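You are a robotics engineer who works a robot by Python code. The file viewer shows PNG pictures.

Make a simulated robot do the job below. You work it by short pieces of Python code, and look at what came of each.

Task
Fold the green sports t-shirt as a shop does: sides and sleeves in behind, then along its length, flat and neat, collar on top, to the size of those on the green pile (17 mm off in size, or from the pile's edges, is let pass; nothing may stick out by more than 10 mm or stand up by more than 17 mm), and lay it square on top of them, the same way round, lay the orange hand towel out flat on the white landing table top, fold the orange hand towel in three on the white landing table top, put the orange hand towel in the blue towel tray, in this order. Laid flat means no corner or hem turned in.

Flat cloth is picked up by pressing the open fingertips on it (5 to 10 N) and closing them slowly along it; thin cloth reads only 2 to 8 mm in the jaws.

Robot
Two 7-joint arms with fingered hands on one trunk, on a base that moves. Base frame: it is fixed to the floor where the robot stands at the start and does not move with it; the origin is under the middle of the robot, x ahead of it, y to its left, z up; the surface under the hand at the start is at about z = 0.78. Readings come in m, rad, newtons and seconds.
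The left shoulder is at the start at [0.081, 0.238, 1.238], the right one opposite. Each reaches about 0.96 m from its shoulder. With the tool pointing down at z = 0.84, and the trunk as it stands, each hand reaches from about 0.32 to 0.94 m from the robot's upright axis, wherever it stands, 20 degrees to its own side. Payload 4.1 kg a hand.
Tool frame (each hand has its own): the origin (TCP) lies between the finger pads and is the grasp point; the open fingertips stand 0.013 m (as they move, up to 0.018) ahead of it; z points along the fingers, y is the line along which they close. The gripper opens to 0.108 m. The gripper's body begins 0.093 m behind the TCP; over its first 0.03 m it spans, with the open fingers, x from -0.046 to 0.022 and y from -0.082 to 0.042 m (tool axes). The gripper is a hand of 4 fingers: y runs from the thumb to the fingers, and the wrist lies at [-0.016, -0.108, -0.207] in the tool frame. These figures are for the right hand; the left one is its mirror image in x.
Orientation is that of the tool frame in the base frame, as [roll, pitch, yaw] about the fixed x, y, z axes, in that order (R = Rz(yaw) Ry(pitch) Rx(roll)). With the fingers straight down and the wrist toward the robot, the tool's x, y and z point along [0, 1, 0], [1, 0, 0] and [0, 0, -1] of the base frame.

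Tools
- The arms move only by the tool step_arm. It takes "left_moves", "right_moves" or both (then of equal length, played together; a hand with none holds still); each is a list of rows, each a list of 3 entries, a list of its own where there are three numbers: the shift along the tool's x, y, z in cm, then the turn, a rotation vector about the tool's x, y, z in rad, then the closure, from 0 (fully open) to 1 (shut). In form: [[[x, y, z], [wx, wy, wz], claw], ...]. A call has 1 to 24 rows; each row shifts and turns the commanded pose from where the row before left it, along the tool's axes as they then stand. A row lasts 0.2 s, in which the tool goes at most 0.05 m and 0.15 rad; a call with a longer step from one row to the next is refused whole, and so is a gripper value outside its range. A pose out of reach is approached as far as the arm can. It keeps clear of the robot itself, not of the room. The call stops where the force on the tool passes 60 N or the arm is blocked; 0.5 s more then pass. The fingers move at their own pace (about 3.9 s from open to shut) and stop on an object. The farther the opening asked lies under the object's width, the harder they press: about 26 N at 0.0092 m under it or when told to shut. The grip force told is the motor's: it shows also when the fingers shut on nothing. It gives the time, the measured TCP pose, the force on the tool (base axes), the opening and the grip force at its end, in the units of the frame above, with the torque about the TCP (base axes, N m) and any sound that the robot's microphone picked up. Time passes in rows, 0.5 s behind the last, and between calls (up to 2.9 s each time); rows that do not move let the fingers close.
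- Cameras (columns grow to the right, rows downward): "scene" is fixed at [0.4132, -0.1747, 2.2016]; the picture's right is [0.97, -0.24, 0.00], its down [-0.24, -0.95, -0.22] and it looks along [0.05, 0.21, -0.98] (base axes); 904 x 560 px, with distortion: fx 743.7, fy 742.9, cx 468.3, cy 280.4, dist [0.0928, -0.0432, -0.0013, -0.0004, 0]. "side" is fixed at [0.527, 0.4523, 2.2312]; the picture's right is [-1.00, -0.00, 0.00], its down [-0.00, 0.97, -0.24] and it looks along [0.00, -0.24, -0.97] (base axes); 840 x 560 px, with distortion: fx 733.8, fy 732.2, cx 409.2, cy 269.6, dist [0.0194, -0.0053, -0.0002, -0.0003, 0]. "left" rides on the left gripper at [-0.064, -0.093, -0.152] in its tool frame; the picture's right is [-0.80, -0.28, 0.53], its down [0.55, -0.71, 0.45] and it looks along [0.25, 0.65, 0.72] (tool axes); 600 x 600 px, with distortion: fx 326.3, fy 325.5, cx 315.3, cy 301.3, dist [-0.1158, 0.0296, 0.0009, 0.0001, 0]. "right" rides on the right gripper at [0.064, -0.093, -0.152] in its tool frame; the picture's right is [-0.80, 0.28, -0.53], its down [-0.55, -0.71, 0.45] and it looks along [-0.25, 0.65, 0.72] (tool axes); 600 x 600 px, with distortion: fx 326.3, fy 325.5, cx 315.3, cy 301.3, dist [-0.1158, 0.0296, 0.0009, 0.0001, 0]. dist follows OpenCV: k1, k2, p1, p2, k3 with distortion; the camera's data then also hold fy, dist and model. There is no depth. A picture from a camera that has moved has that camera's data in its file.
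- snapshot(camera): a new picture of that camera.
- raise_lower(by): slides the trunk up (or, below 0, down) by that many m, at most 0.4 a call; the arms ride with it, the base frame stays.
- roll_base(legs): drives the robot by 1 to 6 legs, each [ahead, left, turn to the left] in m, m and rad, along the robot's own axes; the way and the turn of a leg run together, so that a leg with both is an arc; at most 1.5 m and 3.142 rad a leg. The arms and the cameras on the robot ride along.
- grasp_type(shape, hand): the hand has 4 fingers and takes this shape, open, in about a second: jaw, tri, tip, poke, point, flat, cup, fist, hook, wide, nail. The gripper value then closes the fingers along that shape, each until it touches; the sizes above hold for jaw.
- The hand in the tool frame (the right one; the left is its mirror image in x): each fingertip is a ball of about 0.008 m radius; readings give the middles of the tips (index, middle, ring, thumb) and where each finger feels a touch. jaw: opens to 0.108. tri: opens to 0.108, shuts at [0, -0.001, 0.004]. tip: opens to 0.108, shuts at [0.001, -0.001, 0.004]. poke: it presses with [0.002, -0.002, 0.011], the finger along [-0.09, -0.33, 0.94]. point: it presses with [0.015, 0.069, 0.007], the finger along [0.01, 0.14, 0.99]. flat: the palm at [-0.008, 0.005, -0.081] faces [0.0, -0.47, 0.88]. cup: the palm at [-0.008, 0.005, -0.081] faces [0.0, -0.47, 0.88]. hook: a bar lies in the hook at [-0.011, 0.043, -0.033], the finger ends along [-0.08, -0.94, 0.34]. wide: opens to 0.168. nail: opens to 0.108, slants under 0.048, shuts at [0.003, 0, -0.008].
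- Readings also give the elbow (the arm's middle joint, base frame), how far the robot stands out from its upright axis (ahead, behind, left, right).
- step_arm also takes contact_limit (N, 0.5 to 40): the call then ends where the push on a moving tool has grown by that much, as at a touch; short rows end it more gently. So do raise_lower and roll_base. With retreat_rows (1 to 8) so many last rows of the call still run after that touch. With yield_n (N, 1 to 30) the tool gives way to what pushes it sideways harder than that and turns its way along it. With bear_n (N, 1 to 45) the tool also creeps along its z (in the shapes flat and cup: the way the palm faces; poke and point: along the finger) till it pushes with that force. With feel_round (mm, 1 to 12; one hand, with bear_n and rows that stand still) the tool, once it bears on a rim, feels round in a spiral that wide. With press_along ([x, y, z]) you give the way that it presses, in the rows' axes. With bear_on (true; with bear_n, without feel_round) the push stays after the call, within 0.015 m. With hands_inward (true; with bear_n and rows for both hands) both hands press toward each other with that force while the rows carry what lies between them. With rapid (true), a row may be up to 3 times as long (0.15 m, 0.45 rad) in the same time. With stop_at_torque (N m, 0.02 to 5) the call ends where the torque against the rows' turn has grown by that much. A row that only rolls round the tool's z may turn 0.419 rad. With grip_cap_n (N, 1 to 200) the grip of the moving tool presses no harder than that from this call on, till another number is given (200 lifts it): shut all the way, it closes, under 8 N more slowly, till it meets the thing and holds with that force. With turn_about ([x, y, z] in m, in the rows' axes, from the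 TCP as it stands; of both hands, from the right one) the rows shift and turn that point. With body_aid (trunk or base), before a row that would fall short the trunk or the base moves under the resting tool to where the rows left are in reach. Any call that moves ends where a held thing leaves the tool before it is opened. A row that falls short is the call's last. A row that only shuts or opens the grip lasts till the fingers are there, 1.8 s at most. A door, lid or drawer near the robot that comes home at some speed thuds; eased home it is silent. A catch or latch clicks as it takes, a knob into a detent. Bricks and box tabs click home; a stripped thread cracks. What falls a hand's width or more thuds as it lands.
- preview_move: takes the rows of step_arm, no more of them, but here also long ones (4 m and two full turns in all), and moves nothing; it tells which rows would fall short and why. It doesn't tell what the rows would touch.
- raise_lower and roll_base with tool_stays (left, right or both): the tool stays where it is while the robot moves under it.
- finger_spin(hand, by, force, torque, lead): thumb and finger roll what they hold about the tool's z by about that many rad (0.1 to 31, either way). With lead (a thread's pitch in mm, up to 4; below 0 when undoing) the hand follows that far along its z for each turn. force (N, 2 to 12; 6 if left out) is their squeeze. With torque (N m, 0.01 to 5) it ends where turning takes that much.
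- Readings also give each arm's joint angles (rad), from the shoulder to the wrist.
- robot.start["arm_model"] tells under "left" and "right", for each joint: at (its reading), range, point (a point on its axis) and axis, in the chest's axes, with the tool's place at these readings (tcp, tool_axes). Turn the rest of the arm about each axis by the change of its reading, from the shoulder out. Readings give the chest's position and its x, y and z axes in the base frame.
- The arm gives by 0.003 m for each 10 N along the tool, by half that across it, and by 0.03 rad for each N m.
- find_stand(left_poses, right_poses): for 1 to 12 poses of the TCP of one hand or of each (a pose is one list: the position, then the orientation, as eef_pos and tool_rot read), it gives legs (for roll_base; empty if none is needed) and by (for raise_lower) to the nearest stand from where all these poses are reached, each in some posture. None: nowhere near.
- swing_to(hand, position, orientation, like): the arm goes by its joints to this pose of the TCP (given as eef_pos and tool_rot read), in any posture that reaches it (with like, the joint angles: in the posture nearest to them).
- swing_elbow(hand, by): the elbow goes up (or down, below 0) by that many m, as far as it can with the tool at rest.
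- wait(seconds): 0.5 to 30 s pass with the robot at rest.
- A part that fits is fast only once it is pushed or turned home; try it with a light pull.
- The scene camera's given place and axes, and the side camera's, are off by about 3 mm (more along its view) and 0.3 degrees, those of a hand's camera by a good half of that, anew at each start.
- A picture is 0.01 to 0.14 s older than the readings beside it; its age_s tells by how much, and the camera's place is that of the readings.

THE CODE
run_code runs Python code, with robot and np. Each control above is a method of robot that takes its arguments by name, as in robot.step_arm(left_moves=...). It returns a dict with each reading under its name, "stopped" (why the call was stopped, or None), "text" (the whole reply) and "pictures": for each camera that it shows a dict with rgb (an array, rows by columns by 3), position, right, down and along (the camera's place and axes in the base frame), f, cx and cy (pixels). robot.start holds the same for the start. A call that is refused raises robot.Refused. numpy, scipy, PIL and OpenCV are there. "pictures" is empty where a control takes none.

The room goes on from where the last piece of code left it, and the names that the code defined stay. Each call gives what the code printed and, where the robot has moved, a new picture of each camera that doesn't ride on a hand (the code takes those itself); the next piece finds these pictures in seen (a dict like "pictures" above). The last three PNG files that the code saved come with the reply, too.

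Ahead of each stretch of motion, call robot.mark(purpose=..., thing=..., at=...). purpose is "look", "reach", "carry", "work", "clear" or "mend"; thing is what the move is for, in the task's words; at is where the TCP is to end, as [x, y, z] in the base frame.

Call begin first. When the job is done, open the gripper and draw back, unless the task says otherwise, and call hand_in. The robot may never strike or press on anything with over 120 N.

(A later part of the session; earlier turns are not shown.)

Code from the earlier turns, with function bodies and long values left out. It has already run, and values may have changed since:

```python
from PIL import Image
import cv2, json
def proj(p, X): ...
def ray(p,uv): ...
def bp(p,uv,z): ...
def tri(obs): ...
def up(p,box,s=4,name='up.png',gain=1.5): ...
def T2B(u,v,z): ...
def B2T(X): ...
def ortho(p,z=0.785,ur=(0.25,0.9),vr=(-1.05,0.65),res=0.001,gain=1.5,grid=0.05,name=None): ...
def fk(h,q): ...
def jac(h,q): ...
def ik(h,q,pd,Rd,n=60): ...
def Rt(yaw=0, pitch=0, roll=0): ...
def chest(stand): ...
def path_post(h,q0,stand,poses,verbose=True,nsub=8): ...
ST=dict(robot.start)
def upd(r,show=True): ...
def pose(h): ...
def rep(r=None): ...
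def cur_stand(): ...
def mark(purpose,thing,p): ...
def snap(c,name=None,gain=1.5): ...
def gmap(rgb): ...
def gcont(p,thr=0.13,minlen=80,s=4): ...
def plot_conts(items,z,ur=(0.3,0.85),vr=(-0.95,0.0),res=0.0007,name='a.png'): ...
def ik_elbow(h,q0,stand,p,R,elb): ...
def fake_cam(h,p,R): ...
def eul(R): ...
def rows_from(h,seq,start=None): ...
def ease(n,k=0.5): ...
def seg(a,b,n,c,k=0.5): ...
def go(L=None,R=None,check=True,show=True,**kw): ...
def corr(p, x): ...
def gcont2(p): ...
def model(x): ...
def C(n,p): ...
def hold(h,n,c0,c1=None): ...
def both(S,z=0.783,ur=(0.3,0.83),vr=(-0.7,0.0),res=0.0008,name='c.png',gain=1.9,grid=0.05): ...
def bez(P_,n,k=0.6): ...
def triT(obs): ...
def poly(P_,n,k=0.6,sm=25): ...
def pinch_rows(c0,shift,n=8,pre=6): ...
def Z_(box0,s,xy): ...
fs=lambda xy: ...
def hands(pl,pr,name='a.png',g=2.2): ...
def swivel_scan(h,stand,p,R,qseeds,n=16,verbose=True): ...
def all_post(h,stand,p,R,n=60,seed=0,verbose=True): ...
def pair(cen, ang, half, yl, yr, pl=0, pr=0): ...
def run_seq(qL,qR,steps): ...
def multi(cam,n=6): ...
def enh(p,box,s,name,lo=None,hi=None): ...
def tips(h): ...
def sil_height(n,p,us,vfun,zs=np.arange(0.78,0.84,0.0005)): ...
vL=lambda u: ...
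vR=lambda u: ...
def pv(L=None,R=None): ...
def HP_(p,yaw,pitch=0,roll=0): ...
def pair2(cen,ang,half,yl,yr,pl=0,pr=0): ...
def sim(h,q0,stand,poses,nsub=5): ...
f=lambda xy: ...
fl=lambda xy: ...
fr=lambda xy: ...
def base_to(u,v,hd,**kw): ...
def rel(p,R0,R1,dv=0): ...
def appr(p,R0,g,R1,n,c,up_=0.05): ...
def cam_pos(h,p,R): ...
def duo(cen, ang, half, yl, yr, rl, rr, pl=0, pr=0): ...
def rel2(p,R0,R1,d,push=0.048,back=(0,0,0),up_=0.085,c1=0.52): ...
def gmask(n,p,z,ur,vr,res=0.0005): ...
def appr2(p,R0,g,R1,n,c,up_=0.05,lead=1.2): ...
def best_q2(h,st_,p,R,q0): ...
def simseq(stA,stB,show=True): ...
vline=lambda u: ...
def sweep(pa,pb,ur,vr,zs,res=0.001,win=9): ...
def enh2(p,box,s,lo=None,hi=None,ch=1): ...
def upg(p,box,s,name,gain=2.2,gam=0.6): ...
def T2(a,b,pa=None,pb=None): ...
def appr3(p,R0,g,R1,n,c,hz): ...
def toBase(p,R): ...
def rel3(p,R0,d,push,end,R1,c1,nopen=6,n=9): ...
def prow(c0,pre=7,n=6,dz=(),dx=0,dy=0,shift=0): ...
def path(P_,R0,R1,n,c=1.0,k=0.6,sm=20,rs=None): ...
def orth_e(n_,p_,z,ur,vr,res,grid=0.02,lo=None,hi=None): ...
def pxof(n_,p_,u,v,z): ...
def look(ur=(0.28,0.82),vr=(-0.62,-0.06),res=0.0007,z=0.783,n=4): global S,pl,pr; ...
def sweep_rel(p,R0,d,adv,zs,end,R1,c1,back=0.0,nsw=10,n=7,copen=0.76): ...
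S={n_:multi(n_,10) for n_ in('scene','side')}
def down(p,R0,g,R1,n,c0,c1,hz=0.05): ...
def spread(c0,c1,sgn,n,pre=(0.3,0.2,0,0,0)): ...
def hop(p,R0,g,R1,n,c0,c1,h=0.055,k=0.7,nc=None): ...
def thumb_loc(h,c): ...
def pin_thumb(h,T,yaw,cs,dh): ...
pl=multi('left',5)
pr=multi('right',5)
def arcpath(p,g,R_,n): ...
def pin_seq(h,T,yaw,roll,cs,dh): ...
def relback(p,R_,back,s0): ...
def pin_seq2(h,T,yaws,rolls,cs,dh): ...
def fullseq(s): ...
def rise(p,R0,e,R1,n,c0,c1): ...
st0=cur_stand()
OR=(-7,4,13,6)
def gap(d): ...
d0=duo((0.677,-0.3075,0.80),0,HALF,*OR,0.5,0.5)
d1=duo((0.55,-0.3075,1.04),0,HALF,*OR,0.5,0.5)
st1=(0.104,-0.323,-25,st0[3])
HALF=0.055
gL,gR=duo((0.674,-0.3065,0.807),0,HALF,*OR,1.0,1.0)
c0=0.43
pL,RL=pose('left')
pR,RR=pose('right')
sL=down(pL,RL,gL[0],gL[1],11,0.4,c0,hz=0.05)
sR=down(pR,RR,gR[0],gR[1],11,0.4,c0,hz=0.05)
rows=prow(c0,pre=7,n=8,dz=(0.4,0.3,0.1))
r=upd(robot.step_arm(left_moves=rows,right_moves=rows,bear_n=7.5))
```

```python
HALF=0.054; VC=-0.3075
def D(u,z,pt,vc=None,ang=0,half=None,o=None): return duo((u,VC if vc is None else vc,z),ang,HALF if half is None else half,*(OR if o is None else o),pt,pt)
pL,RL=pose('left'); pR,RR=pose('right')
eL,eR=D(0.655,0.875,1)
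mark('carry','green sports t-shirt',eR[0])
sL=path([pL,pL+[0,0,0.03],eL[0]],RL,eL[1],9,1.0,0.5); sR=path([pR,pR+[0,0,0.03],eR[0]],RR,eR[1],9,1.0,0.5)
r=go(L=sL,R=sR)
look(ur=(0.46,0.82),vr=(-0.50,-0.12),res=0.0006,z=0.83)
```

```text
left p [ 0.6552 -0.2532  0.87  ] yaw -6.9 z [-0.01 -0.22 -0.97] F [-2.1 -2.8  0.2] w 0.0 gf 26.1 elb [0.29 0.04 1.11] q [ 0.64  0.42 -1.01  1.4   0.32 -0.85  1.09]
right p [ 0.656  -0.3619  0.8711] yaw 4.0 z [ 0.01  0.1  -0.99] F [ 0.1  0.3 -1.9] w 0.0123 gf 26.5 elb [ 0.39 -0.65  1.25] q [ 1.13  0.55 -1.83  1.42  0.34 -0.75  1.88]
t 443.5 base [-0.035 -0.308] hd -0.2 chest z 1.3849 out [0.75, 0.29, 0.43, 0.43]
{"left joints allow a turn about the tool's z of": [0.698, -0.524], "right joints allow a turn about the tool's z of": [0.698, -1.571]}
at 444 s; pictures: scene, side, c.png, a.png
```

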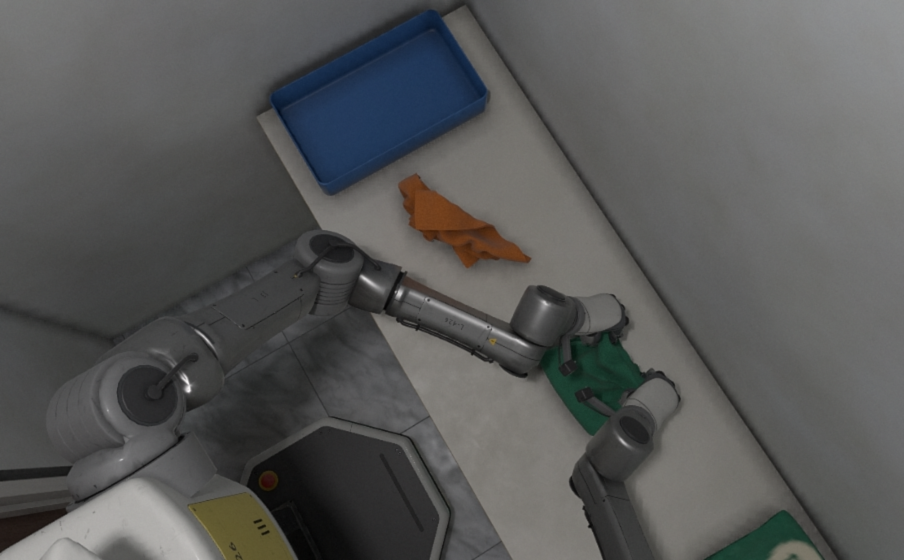

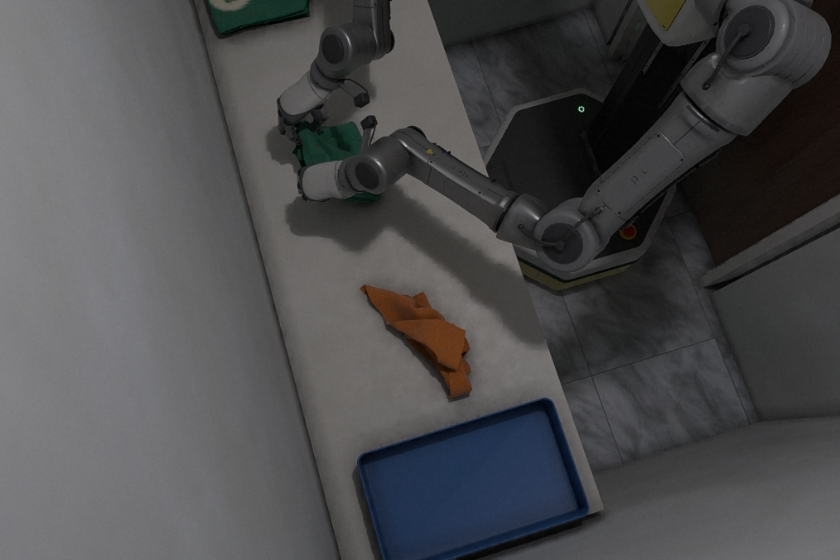

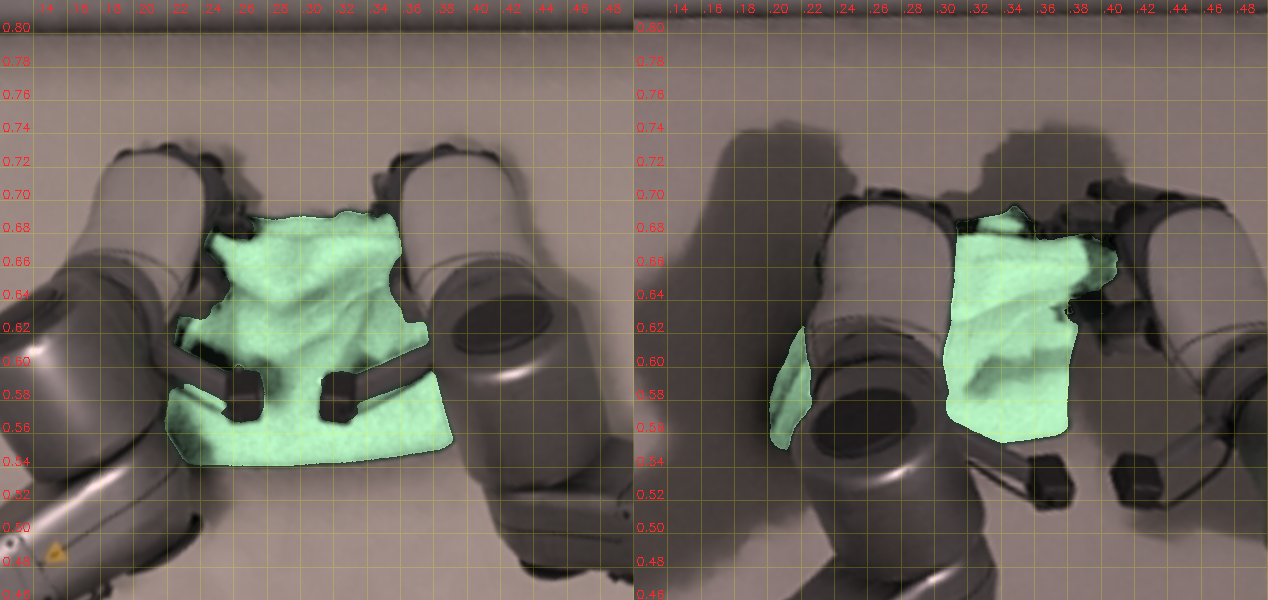

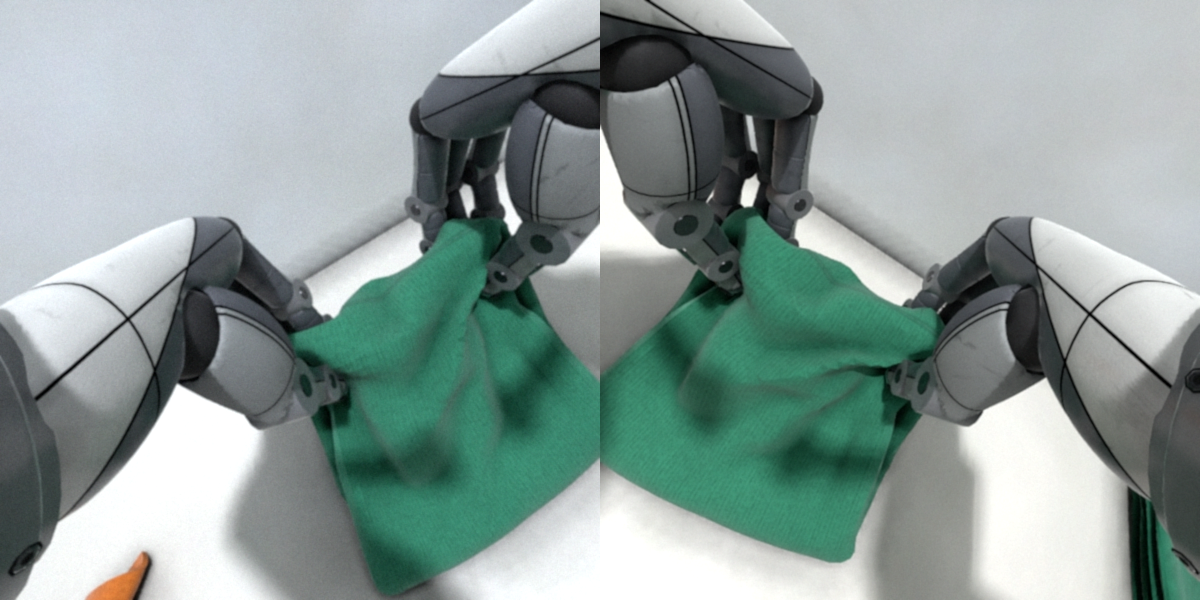

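```python
print(np.round(ST['left_fingertips'],4),ST.get('left_touch'),[k for k in ST if 'touch' in k or 'feel' in k])
print(r['text'][:1200])
a=upg(pl,(250,250,450,600),3,None,gain=2.6,gam=0.7); b=upg(pr,(20,150,320,500),3,None,gain=2.4,gam=0.7)
Image.fromarray(np.hstack([a,b])).save('a.png')
a=upg(S['scene'],(520,280,700,460),5,None,gain=2.6,gam=0.6); b=upg(S['side'],(250,70,430,250),5,None,gain=2.6,gam=0.6)
Image.fromarray(np.hstack([a,b])).save('b.png')
```

```text
[[-0.0102  0.0076  0.0067]
 [ 0.0106  0.0088  0.0063]
 [ 0.0278  0.0023  0.0013]
 [-0.0013 -0.0103  0.0033]] None ['right_touch']
time: 443.5
left_eef_pos: [0.7002, -0.0555, 0.87]
left_tool_rot: [3.127, 0.225, 1.737]
left_wrist_force: [-1.2, -3.3, 0.2]
left_ft_torque: [0.19, -0.21, 0.23]
left_gripper_width: 0.0
left_grip_force: 26.1
left_shape: jaw
left_fingertips: [[-0.0102, 0.0076, 0.0067], [0.0106, 0.0088, 0.0063], [0.0278, 0.0023, 0.0013], [-0.0013, -0.0103, 0.0033]]
left_joint angles: [0.642, 0.422, -1.007, 1.396, 0.323, -0.853, 1.089]
left_elbow: [0.266, 0.119, 1.112]
right_eef_pos: [0.732, -0.1594, 0.8711]
right_tool_rot: [3.128, -0.103, 1.932]
right_wrist_force: [0.0, 0.3, -1.9]
right_ft_torque: [0.14, -0.03, -0.09]
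right_gripper_width: 0.0123
right_grip_force: 26.5
right_shape: jaw
right_fingertips: [[0.0091, 0.0155, 0.0037], [-0.0103, 0.0155, 0.0036], [-0.0269, 0.0113, 0.0014], [0.0016, -0.0067, 0.0009]]
right_joint angles: [1.129, 0.546, -1.831, 1.419, 0.342, -0.747, 1.885]
right_elbow: [0.561, -0.515, 1.254]
left joints allow a turn about the tool's z of: [0.698, -0.524]
right joints allow a turn about the tool's z of: [0.698, -1.571]
trunk travel left (down, up): [-0.892, 0.048]
robot x, y, heading: [0.0544, -0.3054, 0.287]
stands out: [0.75, 0.29, 0.43, 0.43]
chest position: [0.0575, -0.3029, 1.
at 444 s; pictures: a.png, b.png
```

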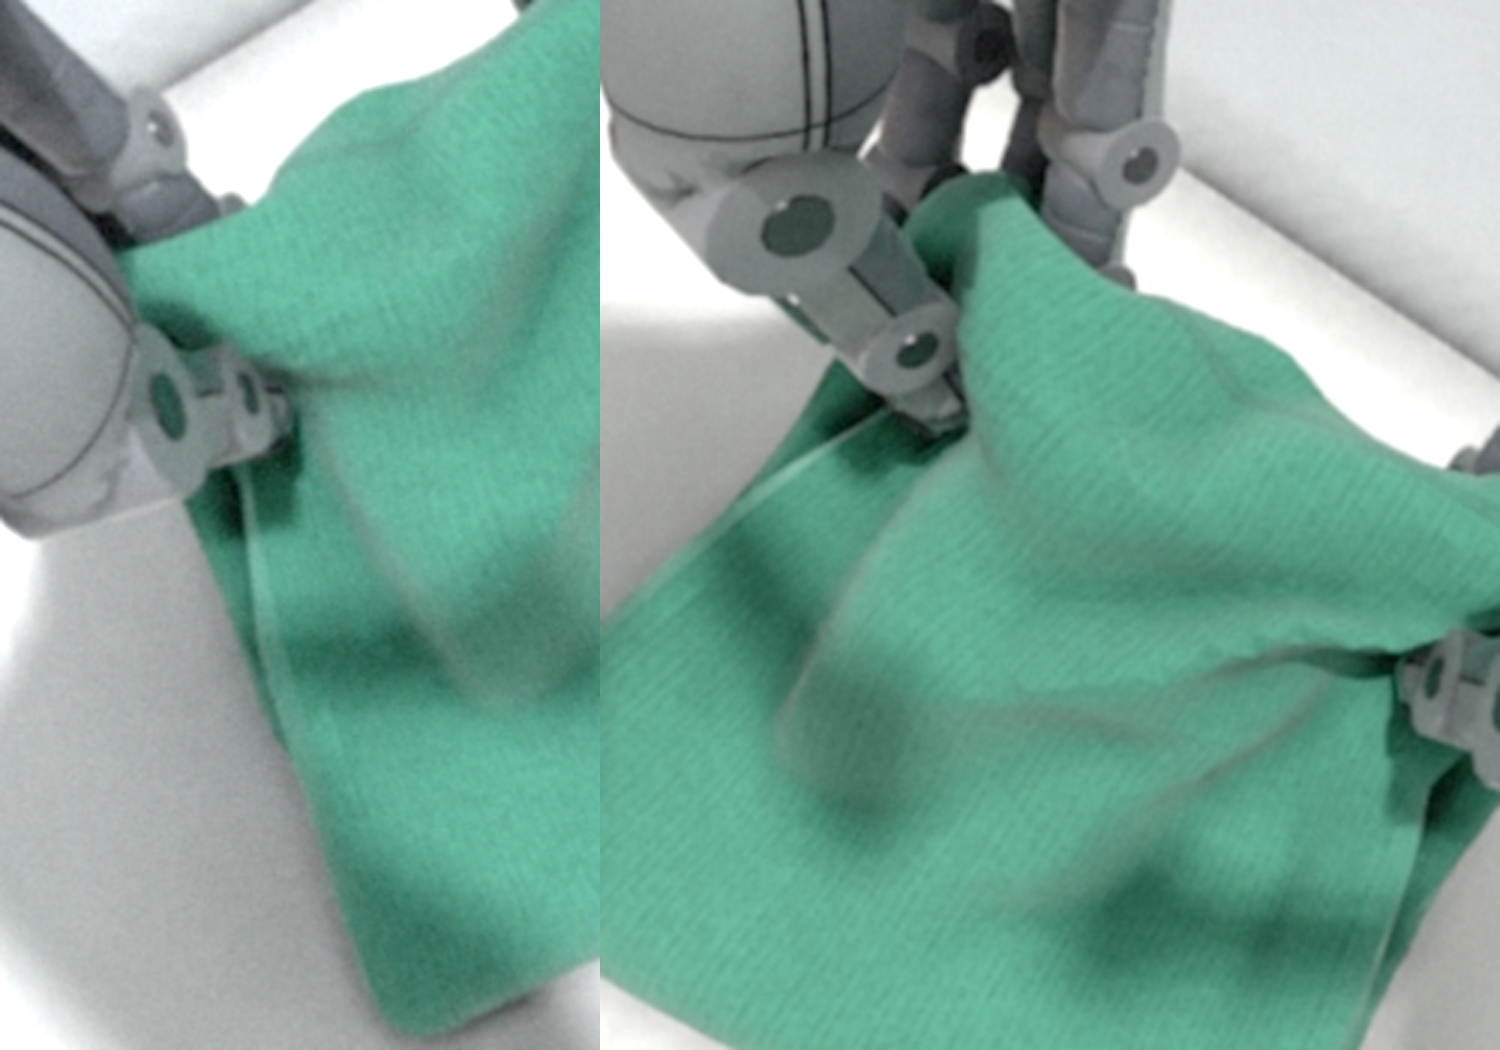

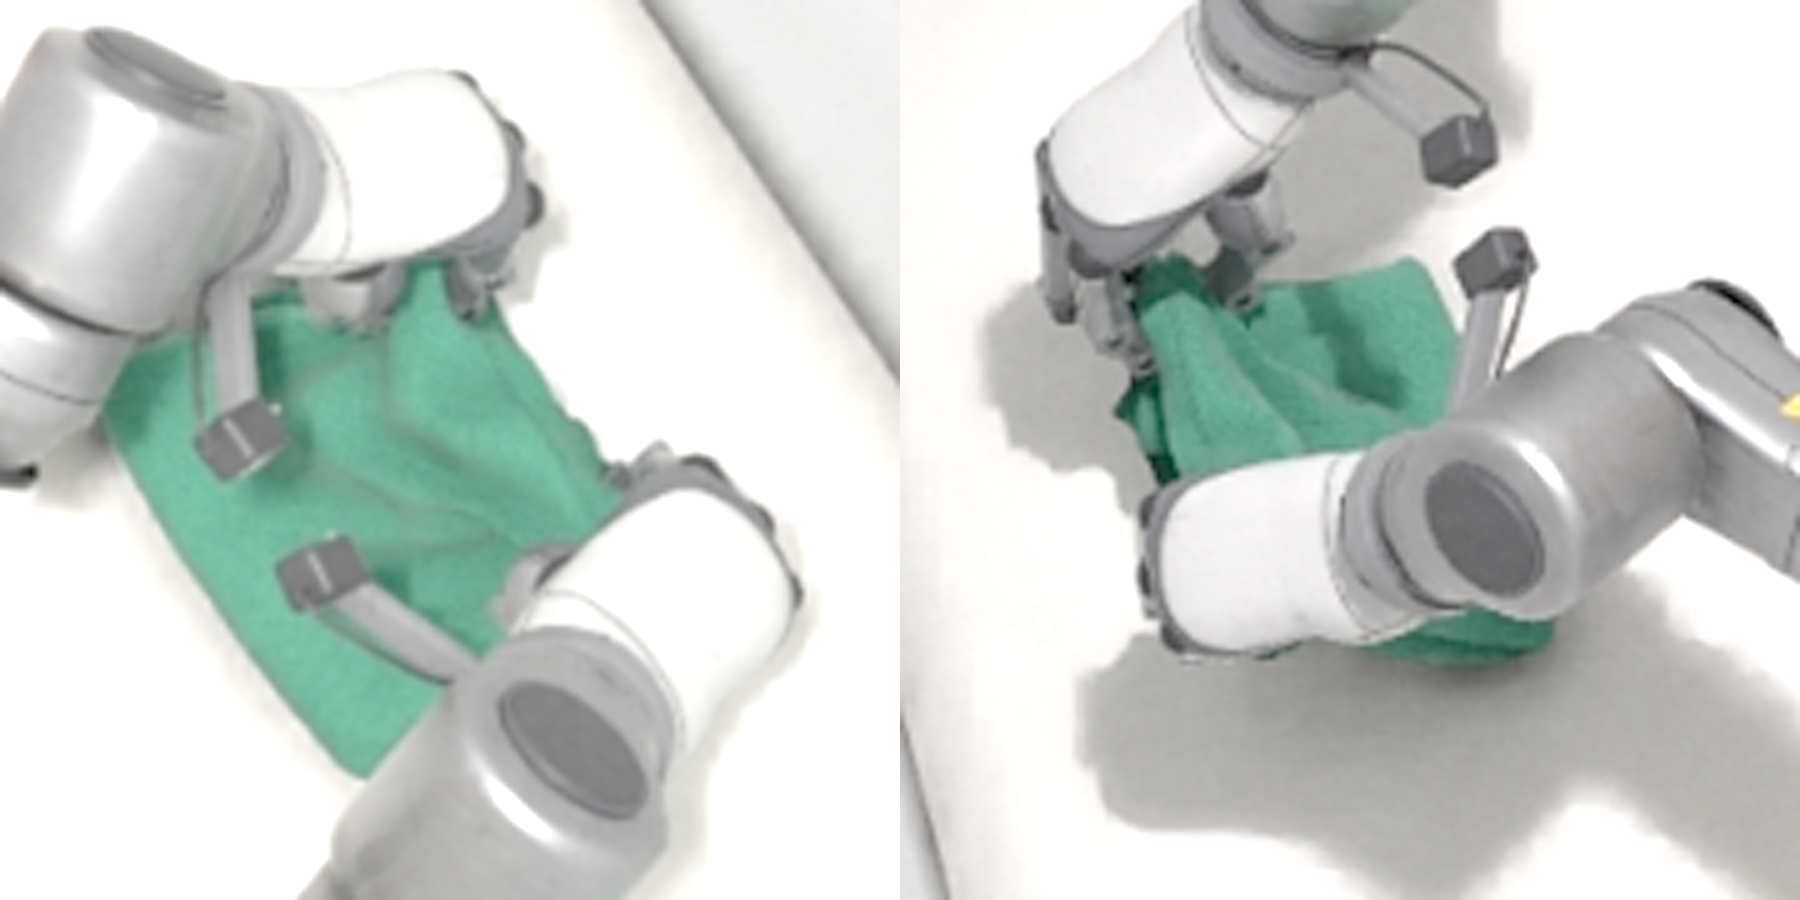

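```python
pts=[(0.715,-0.246,0.785),(0.695,-0.222,0.785),(0.67,-0.221,0.785),(0.64,-0.221,0.785),(0.61,-0.221,0.785),(0.58,-0.221,0.785),(0.70,-0.30,0.785),(0.695,-0.39,0.785),(0.64,-0.393,0.785)]
ims=[]
for n_,p_,box,s in (('left',pl,(150,200,550,600),2),('right',pr,(0,150,400,550),2),('scene',S['scene'],(520,280,680,440),5),('side',S['side'],(250,80,410,240),5)):
    im=upg(p_,box,s,None,gain=2.2,gam=0.7).copy()
    for i,q in enumerate(pts):
        x,y=(pxof(n_,p_,*q)-box[:2])*s; cv2.circle(im,(int(x),int(y)),5,(255,0,0),1); cv2.putText(im,str(i),(int(x)+5,int(y)),0,0.5,(255,0,0),1)
    ims.append(im)
Image.fromarray(np.vstack([np.hstack(ims[:2]),np.hstack(ims[2:])])).save('a.png')
```

```text
at 444 s; pictures: a.png
```

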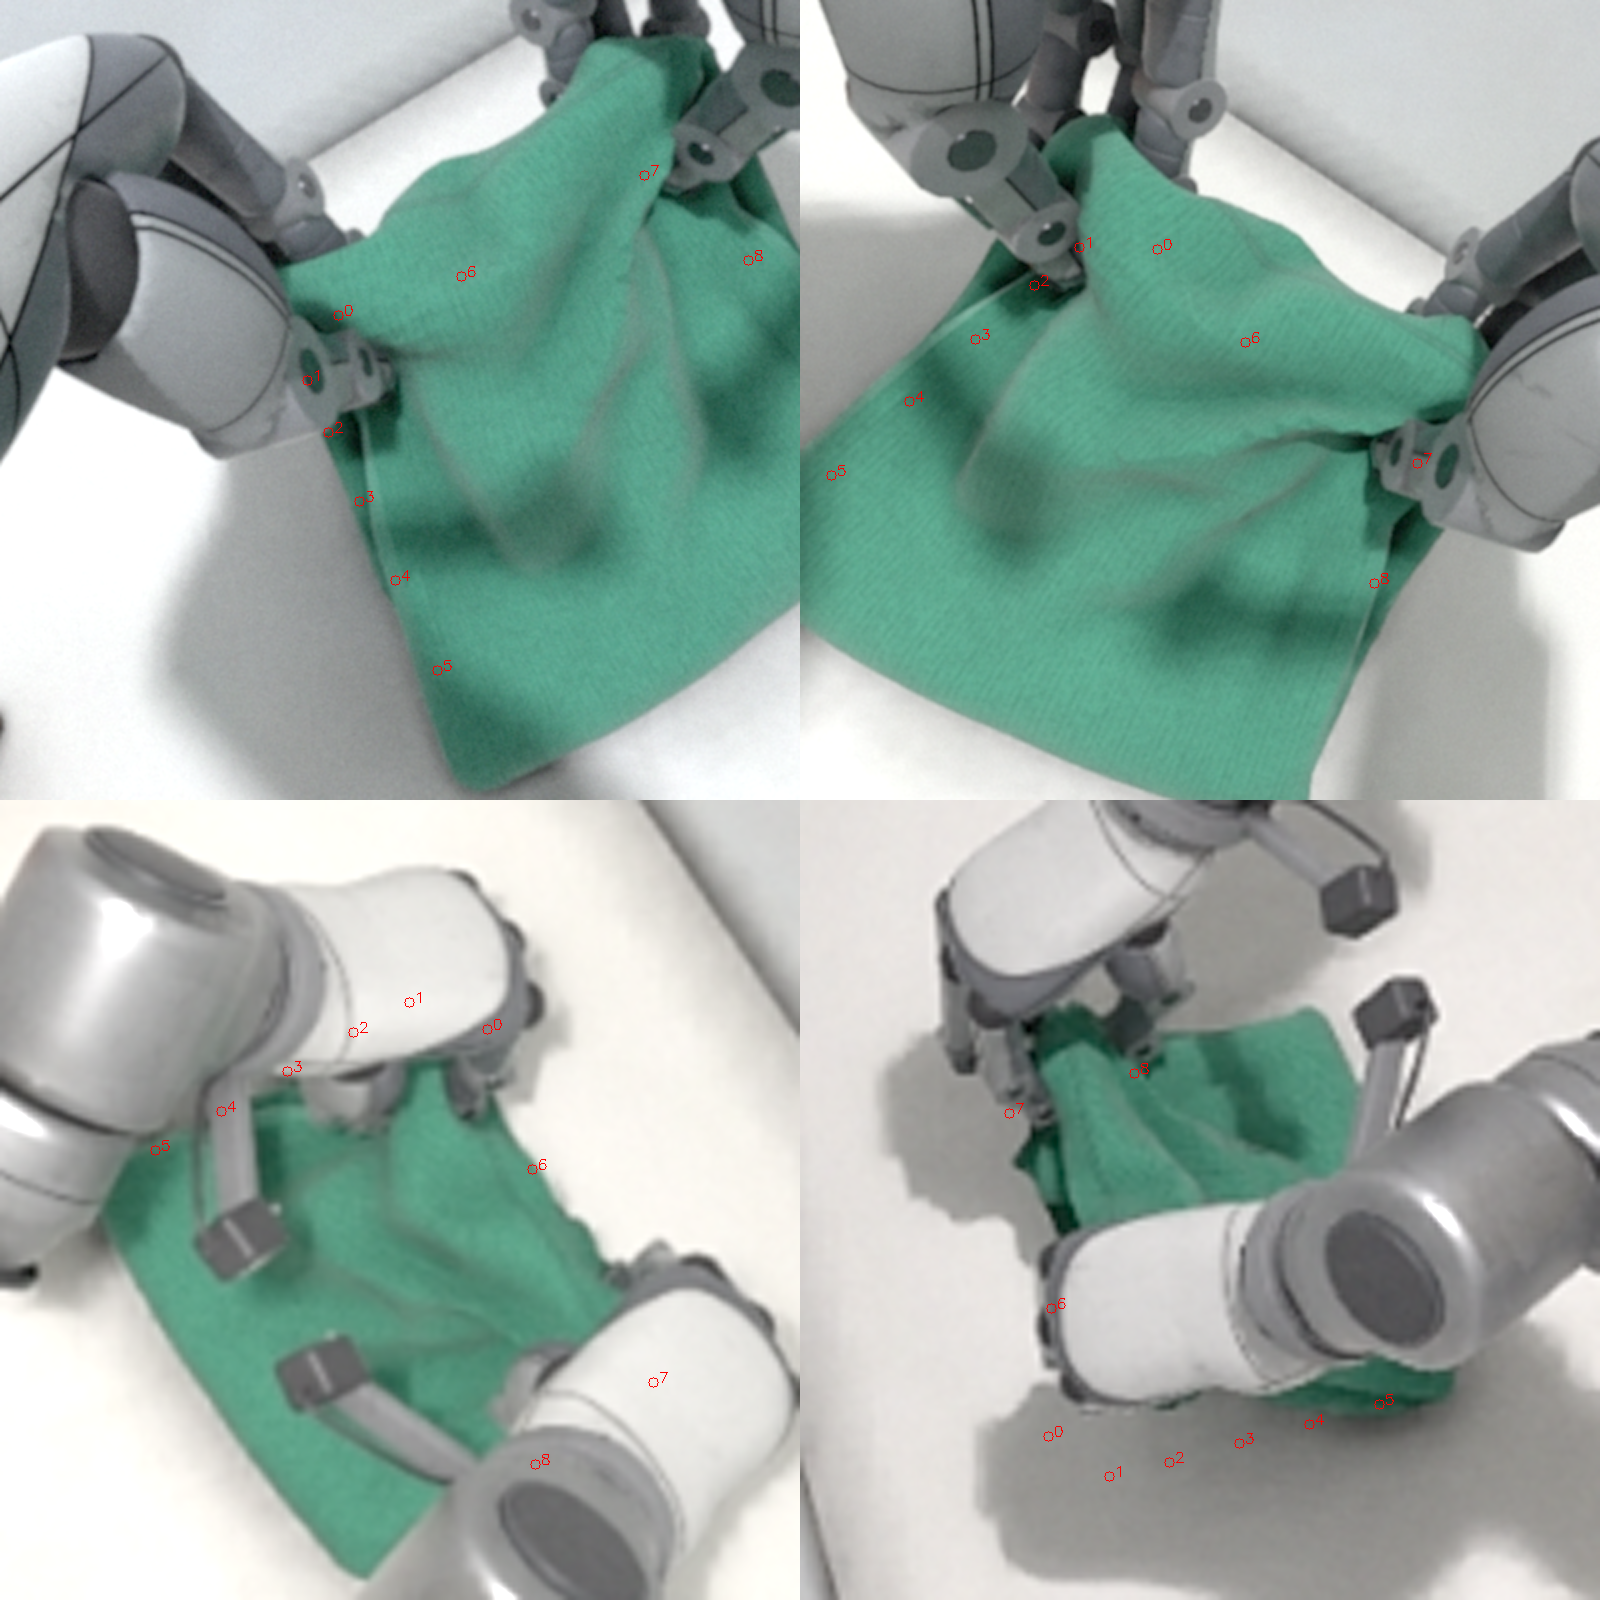

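```python
pL,RL=pose('left'); pR,RR=pose('right')
eL,eR=D(0.585,1.015,3)
mark('carry','green sports t-shirt',eR[0])
def mid(p,e): return [p,p+[-0.035,0,0.045],e+[0.005,0,-0.045],e]
sL=path(mid(pL,eL[0]),RL,eL[1],14,1.0,0.7); sR=path(mid(pR,eR[0]),RR,eR[1],14,1.0,0.7)
r=go(L=sL,R=sR)
look(ur=(0.44,0.80),vr=(-0.50,-0.12),res=0.0006,z=0.95)
a=upg(S['scene'],(480,280,680,480),4,None,gain=2.4,gam=0.6); b=upg(S['side'],(270,40,470,240),4,None,gain=2.4,gam=0.6)
Image.fromarray(np.hstack([a,b])).save('c.png')
```

```text
left p [ 0.5851 -0.2528  1.0153] yaw -7.2 z [ 0.02 -0.23 -0.97] F [-3.  -2.9  0.6] w 0.0 gf 26.3 elb [0.28 0.1  1.14] q [ 0.63  0.59 -0.94  1.96  0.34 -1.25  1.19]
right p [ 0.5846 -0.3613  1.0148] yaw 3.7 z [ 0.05  0.11 -0.99] F [-0.5  0.2 -1. ] w 0.0109 gf 26.8 elb [ 0.39 -0.71  1.35] q [ 1.3   0.77 -1.8   1.99  0.38 -1.08  1.96]
t 447.4 base [-0.035 -0.308] hd -0.2 chest z 1.3856 out [0.68, 0.29, 0.48, 0.48]
{"left joints allow a turn about the tool's z of": [1.047, -0.524], "right joints allow a turn about the tool's z of": [0.873, -5.061]}
at 448 s; pictures: scene, side, a.png, c.png
```

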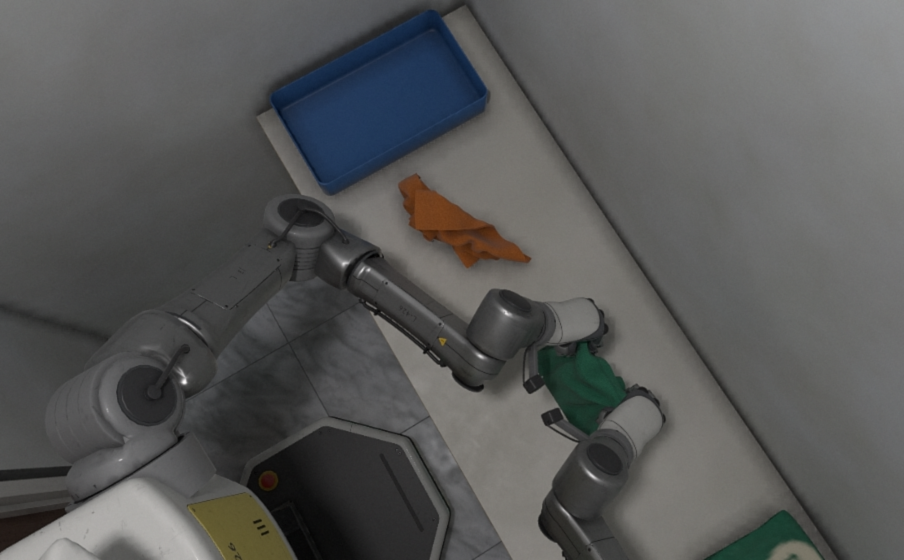

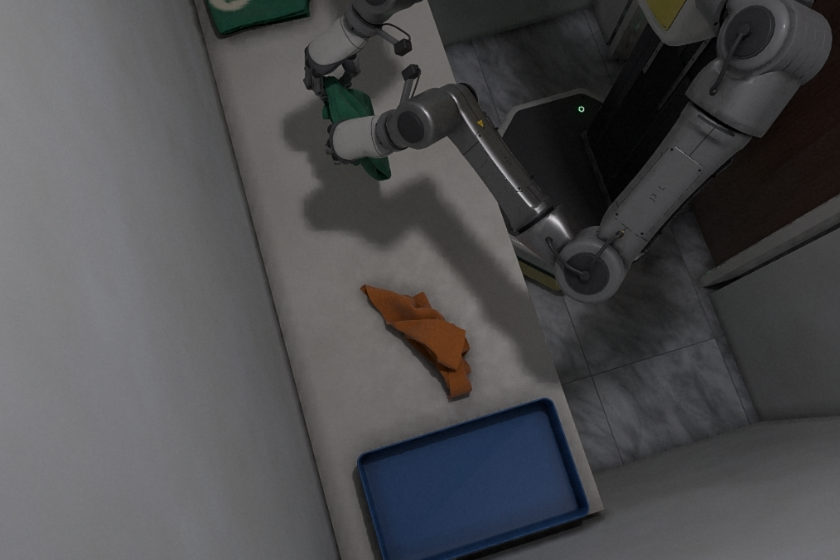

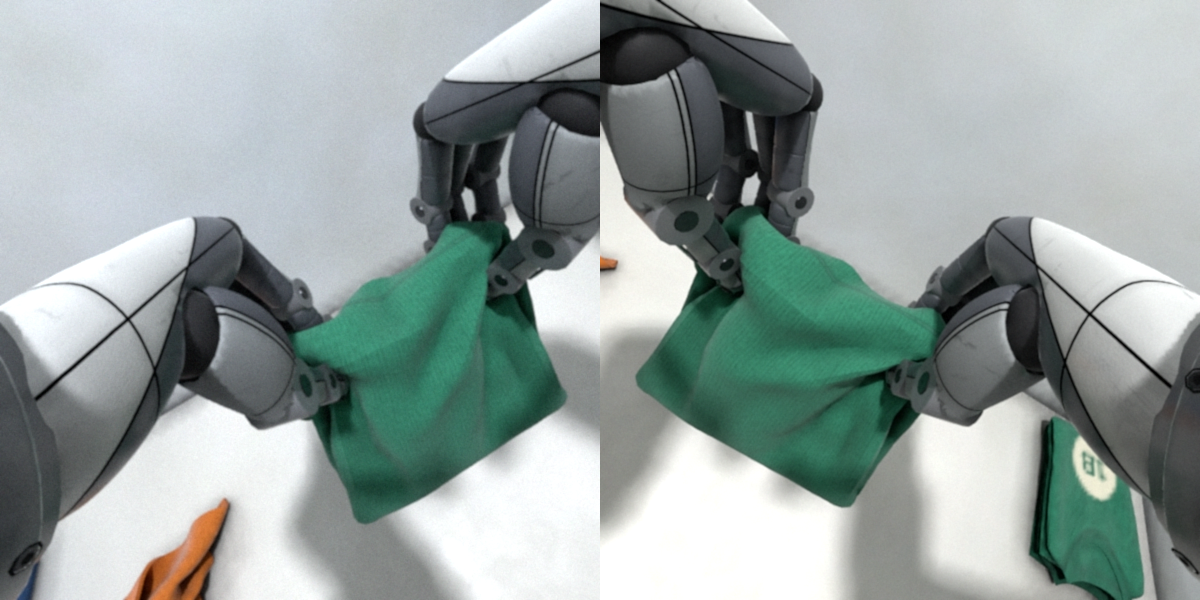

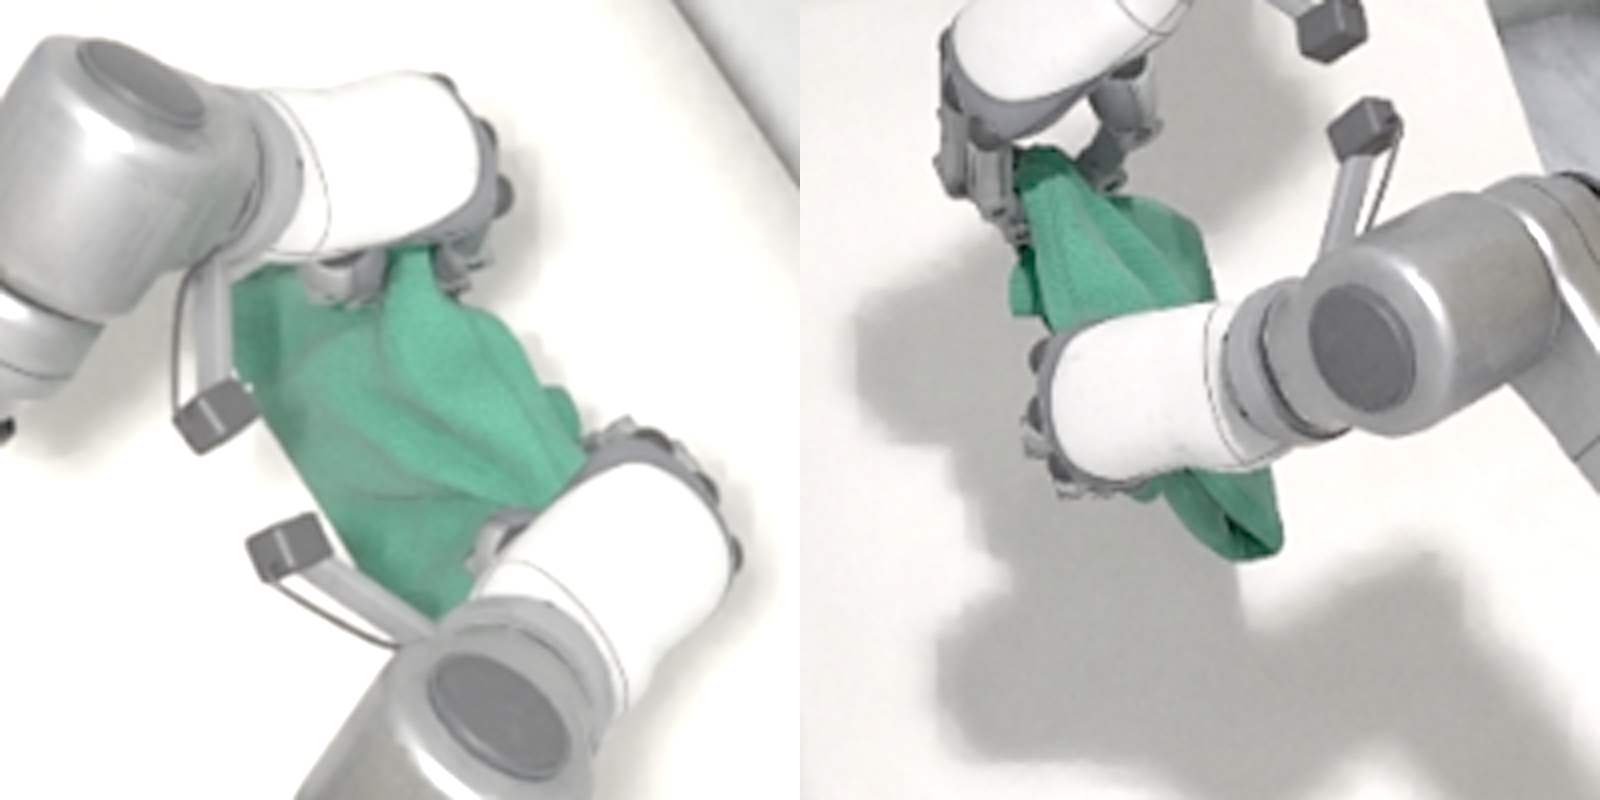

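```python
def t2(a,b):
    X,res=tri([(pl,a),(pr,b)]); return np.round(B2T(X),4),res
print('L corner',t2((360,521),(37,381)))
print('R corner',t2((565,399),(249,505)))
X,res=tri([(pl,(360,521)),(pr,(37,381)),(C('side',S['side']),(270+(1275-800)/4,40+550/4))]); print(np.round(B2T(X),4),res)
# simulate the carry with a lowered right elbow
qL0=np.array(ST['left_joint angles']); st0=cur_stand()
cands=all_post('right',st0,*pose('right'),n=60)
```

```text
L corner (array([ 0.5274, -0.2135,  0.8967]), [array([-1. , -2.6]), array([-2.4,  2.1])])
R corner (array([ 0.5217, -0.3848,  0.9158]), [array([-2.7, -3.9]), array([-2.6,  4. ])])
[ 0.5279 -0.2143  0.8983] [array([-1. , -3.8]), array([-1.3,  1.3]), array([0.9, 0.1])]
   [ 0.5   0.3  -0.73  1.92  0.11 -1.5   0.91] elb [ 0.25 -0.62  1.07] margin 0.50
   [ 0.67  0.53 -0.99  1.95  0.25 -1.42  1.23] elb [ 0.3  -0.69  1.13] margin 0.56
   [ 0.92  0.7  -1.32  1.98  0.35 -1.29  1.56] elb [ 0.35 -0.73  1.22] margin 0.53
   [ 1.17  0.76 -1.63  1.99  0.39 -1.15  1.82] elb [ 0.39 -0.72  1.3 ] margin 0.52
   [ 1.42  0.75 -1.94  1.99  0.38 -1.02  2.09] elb [ 0.41 -0.7   1.38] margin 0.52
   [ 1.63  0.68 -2.22  1.98  0.33 -0.88  2.37] elb [ 0.43 -0.65  1.44] margin 0.34
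   [ 0.6   0.43 -0.52  1.83 -2.8   1.45 -2.4 ] elb [ 0.29 -0.67  1.11] margin 0.07
   [ 1.03  0.72 -1.14  1.79 -2.54  1.21 -1.84] elb [ 0.37 -0.72  1.27] margin 0.32
   [ 1.24  0.75 -1.41  1.78 -2.48  1.1  -1.64] elb [ 0.4  -0.71  1.33] margin 0.39
   [ 1.5   0.71 -1.76  1.77 -2.43  0.94 -1.37] elb [ 0.42 -0.67  1.41] margin 0.44
   [ 1.72  0.61 -2.04  1.77 -2.42  0.8  -1.11] elb [ 0.43 -0.62  1.47] margin 0.44
   [ 1.86  0.48 -2.24  1.76 -2.46  0.69 -0.85] elb [ 0.43 -0.56  1.51] margin 0.32
at 448 s; pictures: none, as the robot has not moved
```

```python
qR_low=cands[0] if fk('right',cands[0])[2][3][2]<fk('right',cands[1])[2][3][2] else cands[1]
qR_low=ik('right',0.6*cands[0]+0.4*cands[1],*[x for x in fk('right',np.array(ST['right_joint angles']))[:2]])[0]
qL,qR=qL0.copy(),qR_low.copy(); st1=(0.104,-0.323,-25,st0[3])
for (u,z,pt) in [(0.72,1.01,20),(0.775,0.99,40),(0.785,0.96,48),(0.75,0.925,42),(0.70,0.88,35),(0.66,0.85,28),(0.60,0.845,15),(0.58,0.845,0)]:
    d=duo((u,vline(u),z),2,HALF,*OR,pt,pt); print(u,z,pt,'gap %.3f'%gap(d))
    qL,qR=run_seq(qL,qR,[(st1,*d)])
```

```text
0.72 1.01 20 gap 0.060
left [ 0.718 -0.702  1.01 ] err 0.0000 q [ 0.79  0.07 -1.06  1.32 -0.28 -1.38  1.67] elb [ 0.52 -0.29  1.12] wr [ 0.55 -0.63  1.16]
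right [ 0.722 -0.81   1.01 ] err 0.0001 q [ 0.7   0.75 -0.83  1.54  0.86 -0.54  0.3 ] elb [ 0.21 -0.88  1.18] wr [ 0.56 -0.87  1.16]
0.775 0.99 40 gap 0.066
left [ 0.773 -0.7    0.99 ] err 0.0000 q [ 0.81  0.09 -1.22  1.03 -0.62 -1.21  1.97] elb [ 0.52 -0.29  1.12] wr [ 0.57 -0.62  1.07]
right [ 0.777 -0.808  0.99 ] err 0.0000 q [ 0.68  0.62 -0.87  1.28  0.89 -0.04  0.12] elb [ 0.23 -0.84  1.15] wr [ 0.57 -0.87  1.08]
0.785 0.96 48 gap 0.067
left [ 0.783 -0.7    0.96 ] err 0.0000 q [ 0.82  0.04 -1.32  0.79 -0.78 -1.17  2.2 ] elb [ 0.51 -0.31  1.12] wr [ 0.57 -0.62  1.01]
right [ 0.787 -0.808  0.96 ] err 0.0000 q [ 0.73  0.58 -1.06  1.08  0.95  0.3   0.14] elb [ 0.26 -0.83  1.15] wr [ 0.57 -0.87  1.02]
0.75 0.925 42 gap 0.066
left [ 0.748 -0.701  0.925] err 0.0000 q [ 0.77  0.01 -1.31  0.82 -0.73 -1.18  2.17] elb [ 0.49 -0.31  1.11] wr [ 0.54 -0.62  1.  ]
right [ 0.752 -0.809  0.925] err 0.0000 q [ 0.65  0.61 -1.02  1.17  0.94  0.19  0.11] elb [ 0.23 -0.83  1.14] wr [ 0.54 -0.87  1.  ]
0.7 0.88 35 gap 0.065
left [ 0.698 -0.703  0.88 ] err 0.0001 q [ 0.7  -0.04 -1.31  0.83 -0.68 -1.18  2.15] elb [ 0.46 -0.31  1.09] wr [ 0.5  -0.62  0.98]
right [ 0.702 -0.811  0.88 ] err 0.0000 q [ 0.56  0.65 -0.98  1.25  0.92  0.07  0.08] elb [ 0.19 -0.84  1.13] wr [ 0.5  -0.87  0.99]
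0.66 0.85 28 gap 0.063
left [ 0.658 -0.704  0.85 ] err 0.0000 q [ 0.64 -0.08 -1.3   0.86 -0.62 -1.17  2.1 ] elb [ 0.44 -0.31  1.08] wr [ 0.48 -0.63  0.97]
right [ 0.662 -0.812  0.85 ] err 0.0000 q [ 0.49  0.68 -0.93  1.32  0.88 -0.06  0.09] elb [ 0.16 -0.84  1.12] wr [ 0.48 -0.87  0.98]
0.6 0.845 15 gap 0.058
left [ 0.598 -0.706  0.845] err 0.0001 q [ 0.57 -0.09 -1.22  1.05 -0.46 -1.24  1.92] elb [ 0.43 -0.3   1.06] wr [ 0.45 -0.63  1.01]
right [ 0.602 -0.814  0.845] err 0.0001 q [ 0.41  0.75 -0.86  1.51  0.78 -0.38  0.19] elb [ 0.13 -0.85  1.12] wr [ 0.45 -0.87  1.01]
0.58 0.845 0 gap 0.050
left [ 0.578 -0.707  0.845] err 0.0000 q [ 0.57 -0.1  -1.1   1.15 -0.21 -1.28  1.74] elb [ 0.43 -0.3   1.07] wr [ 0.48 -0.64  1.04]
right [ 0.582 -0.815  0.845] err 0.0002 q [ 0.51  0.79 -0.93  1.55  0.86 -0.66  0.26] elb [ 0.15 -0.87  1.15] wr [ 0.48 -0.86  1.05]
at 448 s; pictures: none, as the robot has not moved
```

```python
pc,Rc_=fk('right',np.array(ST['right_joint angles']))[:2]
for q0 in ([0.5,0.3,-0.73,1.92,0.11,-1.5,0.91],[0.42,0.1,-0.55,1.9,0.0,-1.55,0.7],[0.38,-0.1,-0.35,1.88,-0.1,-1.58,0.5]):
    q=ik('right',np.array(q0),pc,Rc_)[0]; c_,Rch=chest(st0); print('start',np.round(q,2),np.round(Rch@fk('right',q)[2][3]+c_,3))
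    for st in (st1,(0.104,-0.29,-28,st0[3])):
        poses=[duo((u,vline(u),z),2,HALF,*OR,pt,pt)[1] for (u,z,pt) in [(0.72,1.01,20),(0.775,0.99,40),(0.785,0.96,48),(0.70,0.88,35),(0.66,0.85,28),(0.58,0.845,5)]]
        qq,e,el,wr,mg=sim('right',q,st,poses)
        posesL=[duo((u,vline(u),z),2,HALF,*OR,pt,pt)[0] for (u,z,pt) in [(0.72,1.01,20),(0.775,0.99,40),(0.785,0.96,48),(0.70,0.88,35),(0.66,0.85,28),(0.58,0.845,5)]]
        ql,e2,_,_,mg2=sim('left',qL0,st,posesL)
        print('  ',st,'err %.4f %.4f'%(e,e2),'elbow v',np.round(el[4::5,1],2),'mg %.2f %.2f'%(mg,mg2))
```

```text
start [ 0.5   0.31 -0.72  1.91  0.11 -1.49  0.91] [ 0.254 -0.627  1.069]
   (0.104, -0.323, -25, 1.3856) err 0.0002 0.0001 elbow v [-0.85 -0.83 -0.84 -0.85 -0.83 -0.84] mg 0.63 0.30
   (0.104, -0.29, -28, 1.3856) err 0.0001 0.0001 elbow v [-0.83 -0.8  -0.74 -0.78 -0.81 -0.83] mg 0.65 0.27
start [ 0.42  0.12 -0.55  1.88 -0.01 -1.52  0.68] [ 0.224 -0.566  1.042]
   (0.104, -0.323, -25, 1.3856) err 0.0002 0.0001 elbow v [-0.81 -0.79 -0.77 -0.81 -0.8  -0.81] mg 0.60 0.30
   (0.104, -0.29, -28, 1.3856) err 0.0002 0.0001 elbow v [-0.78 -0.76 -0.73 -0.75 -0.76 -0.79] mg 0.60 0.27
start [ 0.36 -0.06 -0.4   1.85 -0.13 -1.52  0.46] [ 0.2   -0.502  1.033]
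   (0.104, -0.323, -25, 1.3856) err 0.0001 0.0001 elbow v [-0.76 -0.74 -0.74 -0.75 -0.74 -0.75] mg 0.41 0.30
   (0.104, -0.29, -28, 1.3856) err 0.0002 0.0001 elbow v [-0.74 -0.72 -0.71 -0.72 -0.72 -0.73] mg 0.42 0.27
at 448 s; pictures: none, as the robot has not moved
```

```python
mark('carry','green sports t-shirt',pose('right')[0])
r=upd(robot.swing_elbow(hand='right',by=float(1.04-ST['right_elbow'][2])))
print(r['text'][:200])
mark('carry','green sports t-shirt',(0.64,-0.63,1.015))
r=base_to(0.104,-0.315,-26)
pl=multi('left',2); pr=multi('right',2); hands(pl,pr)
```

```text
left p [ 0.5851 -0.2521  1.015 ] yaw -7.3 z [ 0.02 -0.23 -0.97] F [-3.  -2.9 -1. ] w 0.0 gf 26.1 elb [0.28 0.1  1.14] q [ 0.64  0.59 -0.95  1.96  0.34 -1.24  1.2 ]
right p [ 0.5842 -0.3608  1.0139] yaw 3.9 z [ 0.04  0.11 -0.99] F [-0.7  0.3 -1. ] w 0.0109 gf 25.8 elb [ 0.21 -0.55  1.04] q [ 0.4   0.08 -0.52  1.88 -0.03 -1.52  0.63]
t 449.9 base [-0.035 -0.308] hd -0.2 chest z 1.3846 out [0.68, 0.29, 0.48, 0.32]
time: 449.9
left_eef_pos: [0.6327, -0.0744, 1.015]
left_tool_rot: [3.093, 0.23, 1.722]
left_wrist_force: [-2.1, -3.6, -1.0]
left_ft_torque: [0.24, -0.25, 0.24]
left_gripper_width: 0.0
left_grip_force:
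left p [ 0.6793 -0.5444  1.0157] yaw -33.7 z [-0.09 -0.22 -0.97] F [-3.4 -0.2 -2.4] w 0.0 gf 25.7 elb [ 0.57 -0.1   1.14] q [ 0.64  0.59 -0.95  1.96  0.34 -1.25  1.2 ]
right p [ 0.6305 -0.6407  1.015 ] yaw -22.7 z [ 0.09  0.07 -0.99] F [ 1.5 -0.  -0.8] w 0.0109 gf 25.7 elb [ 0.21 -0.64  1.04] q [ 0.4   0.09 -0.52  1.88 -0.03 -1.52  0.63]
t 452.3 base [ 0.096 -0.316] hd -26.7 chest z 1.3846 out [0.68, 0.29, 0.48, 0.32]
at 453 s; pictures: scene, side, a.png
```

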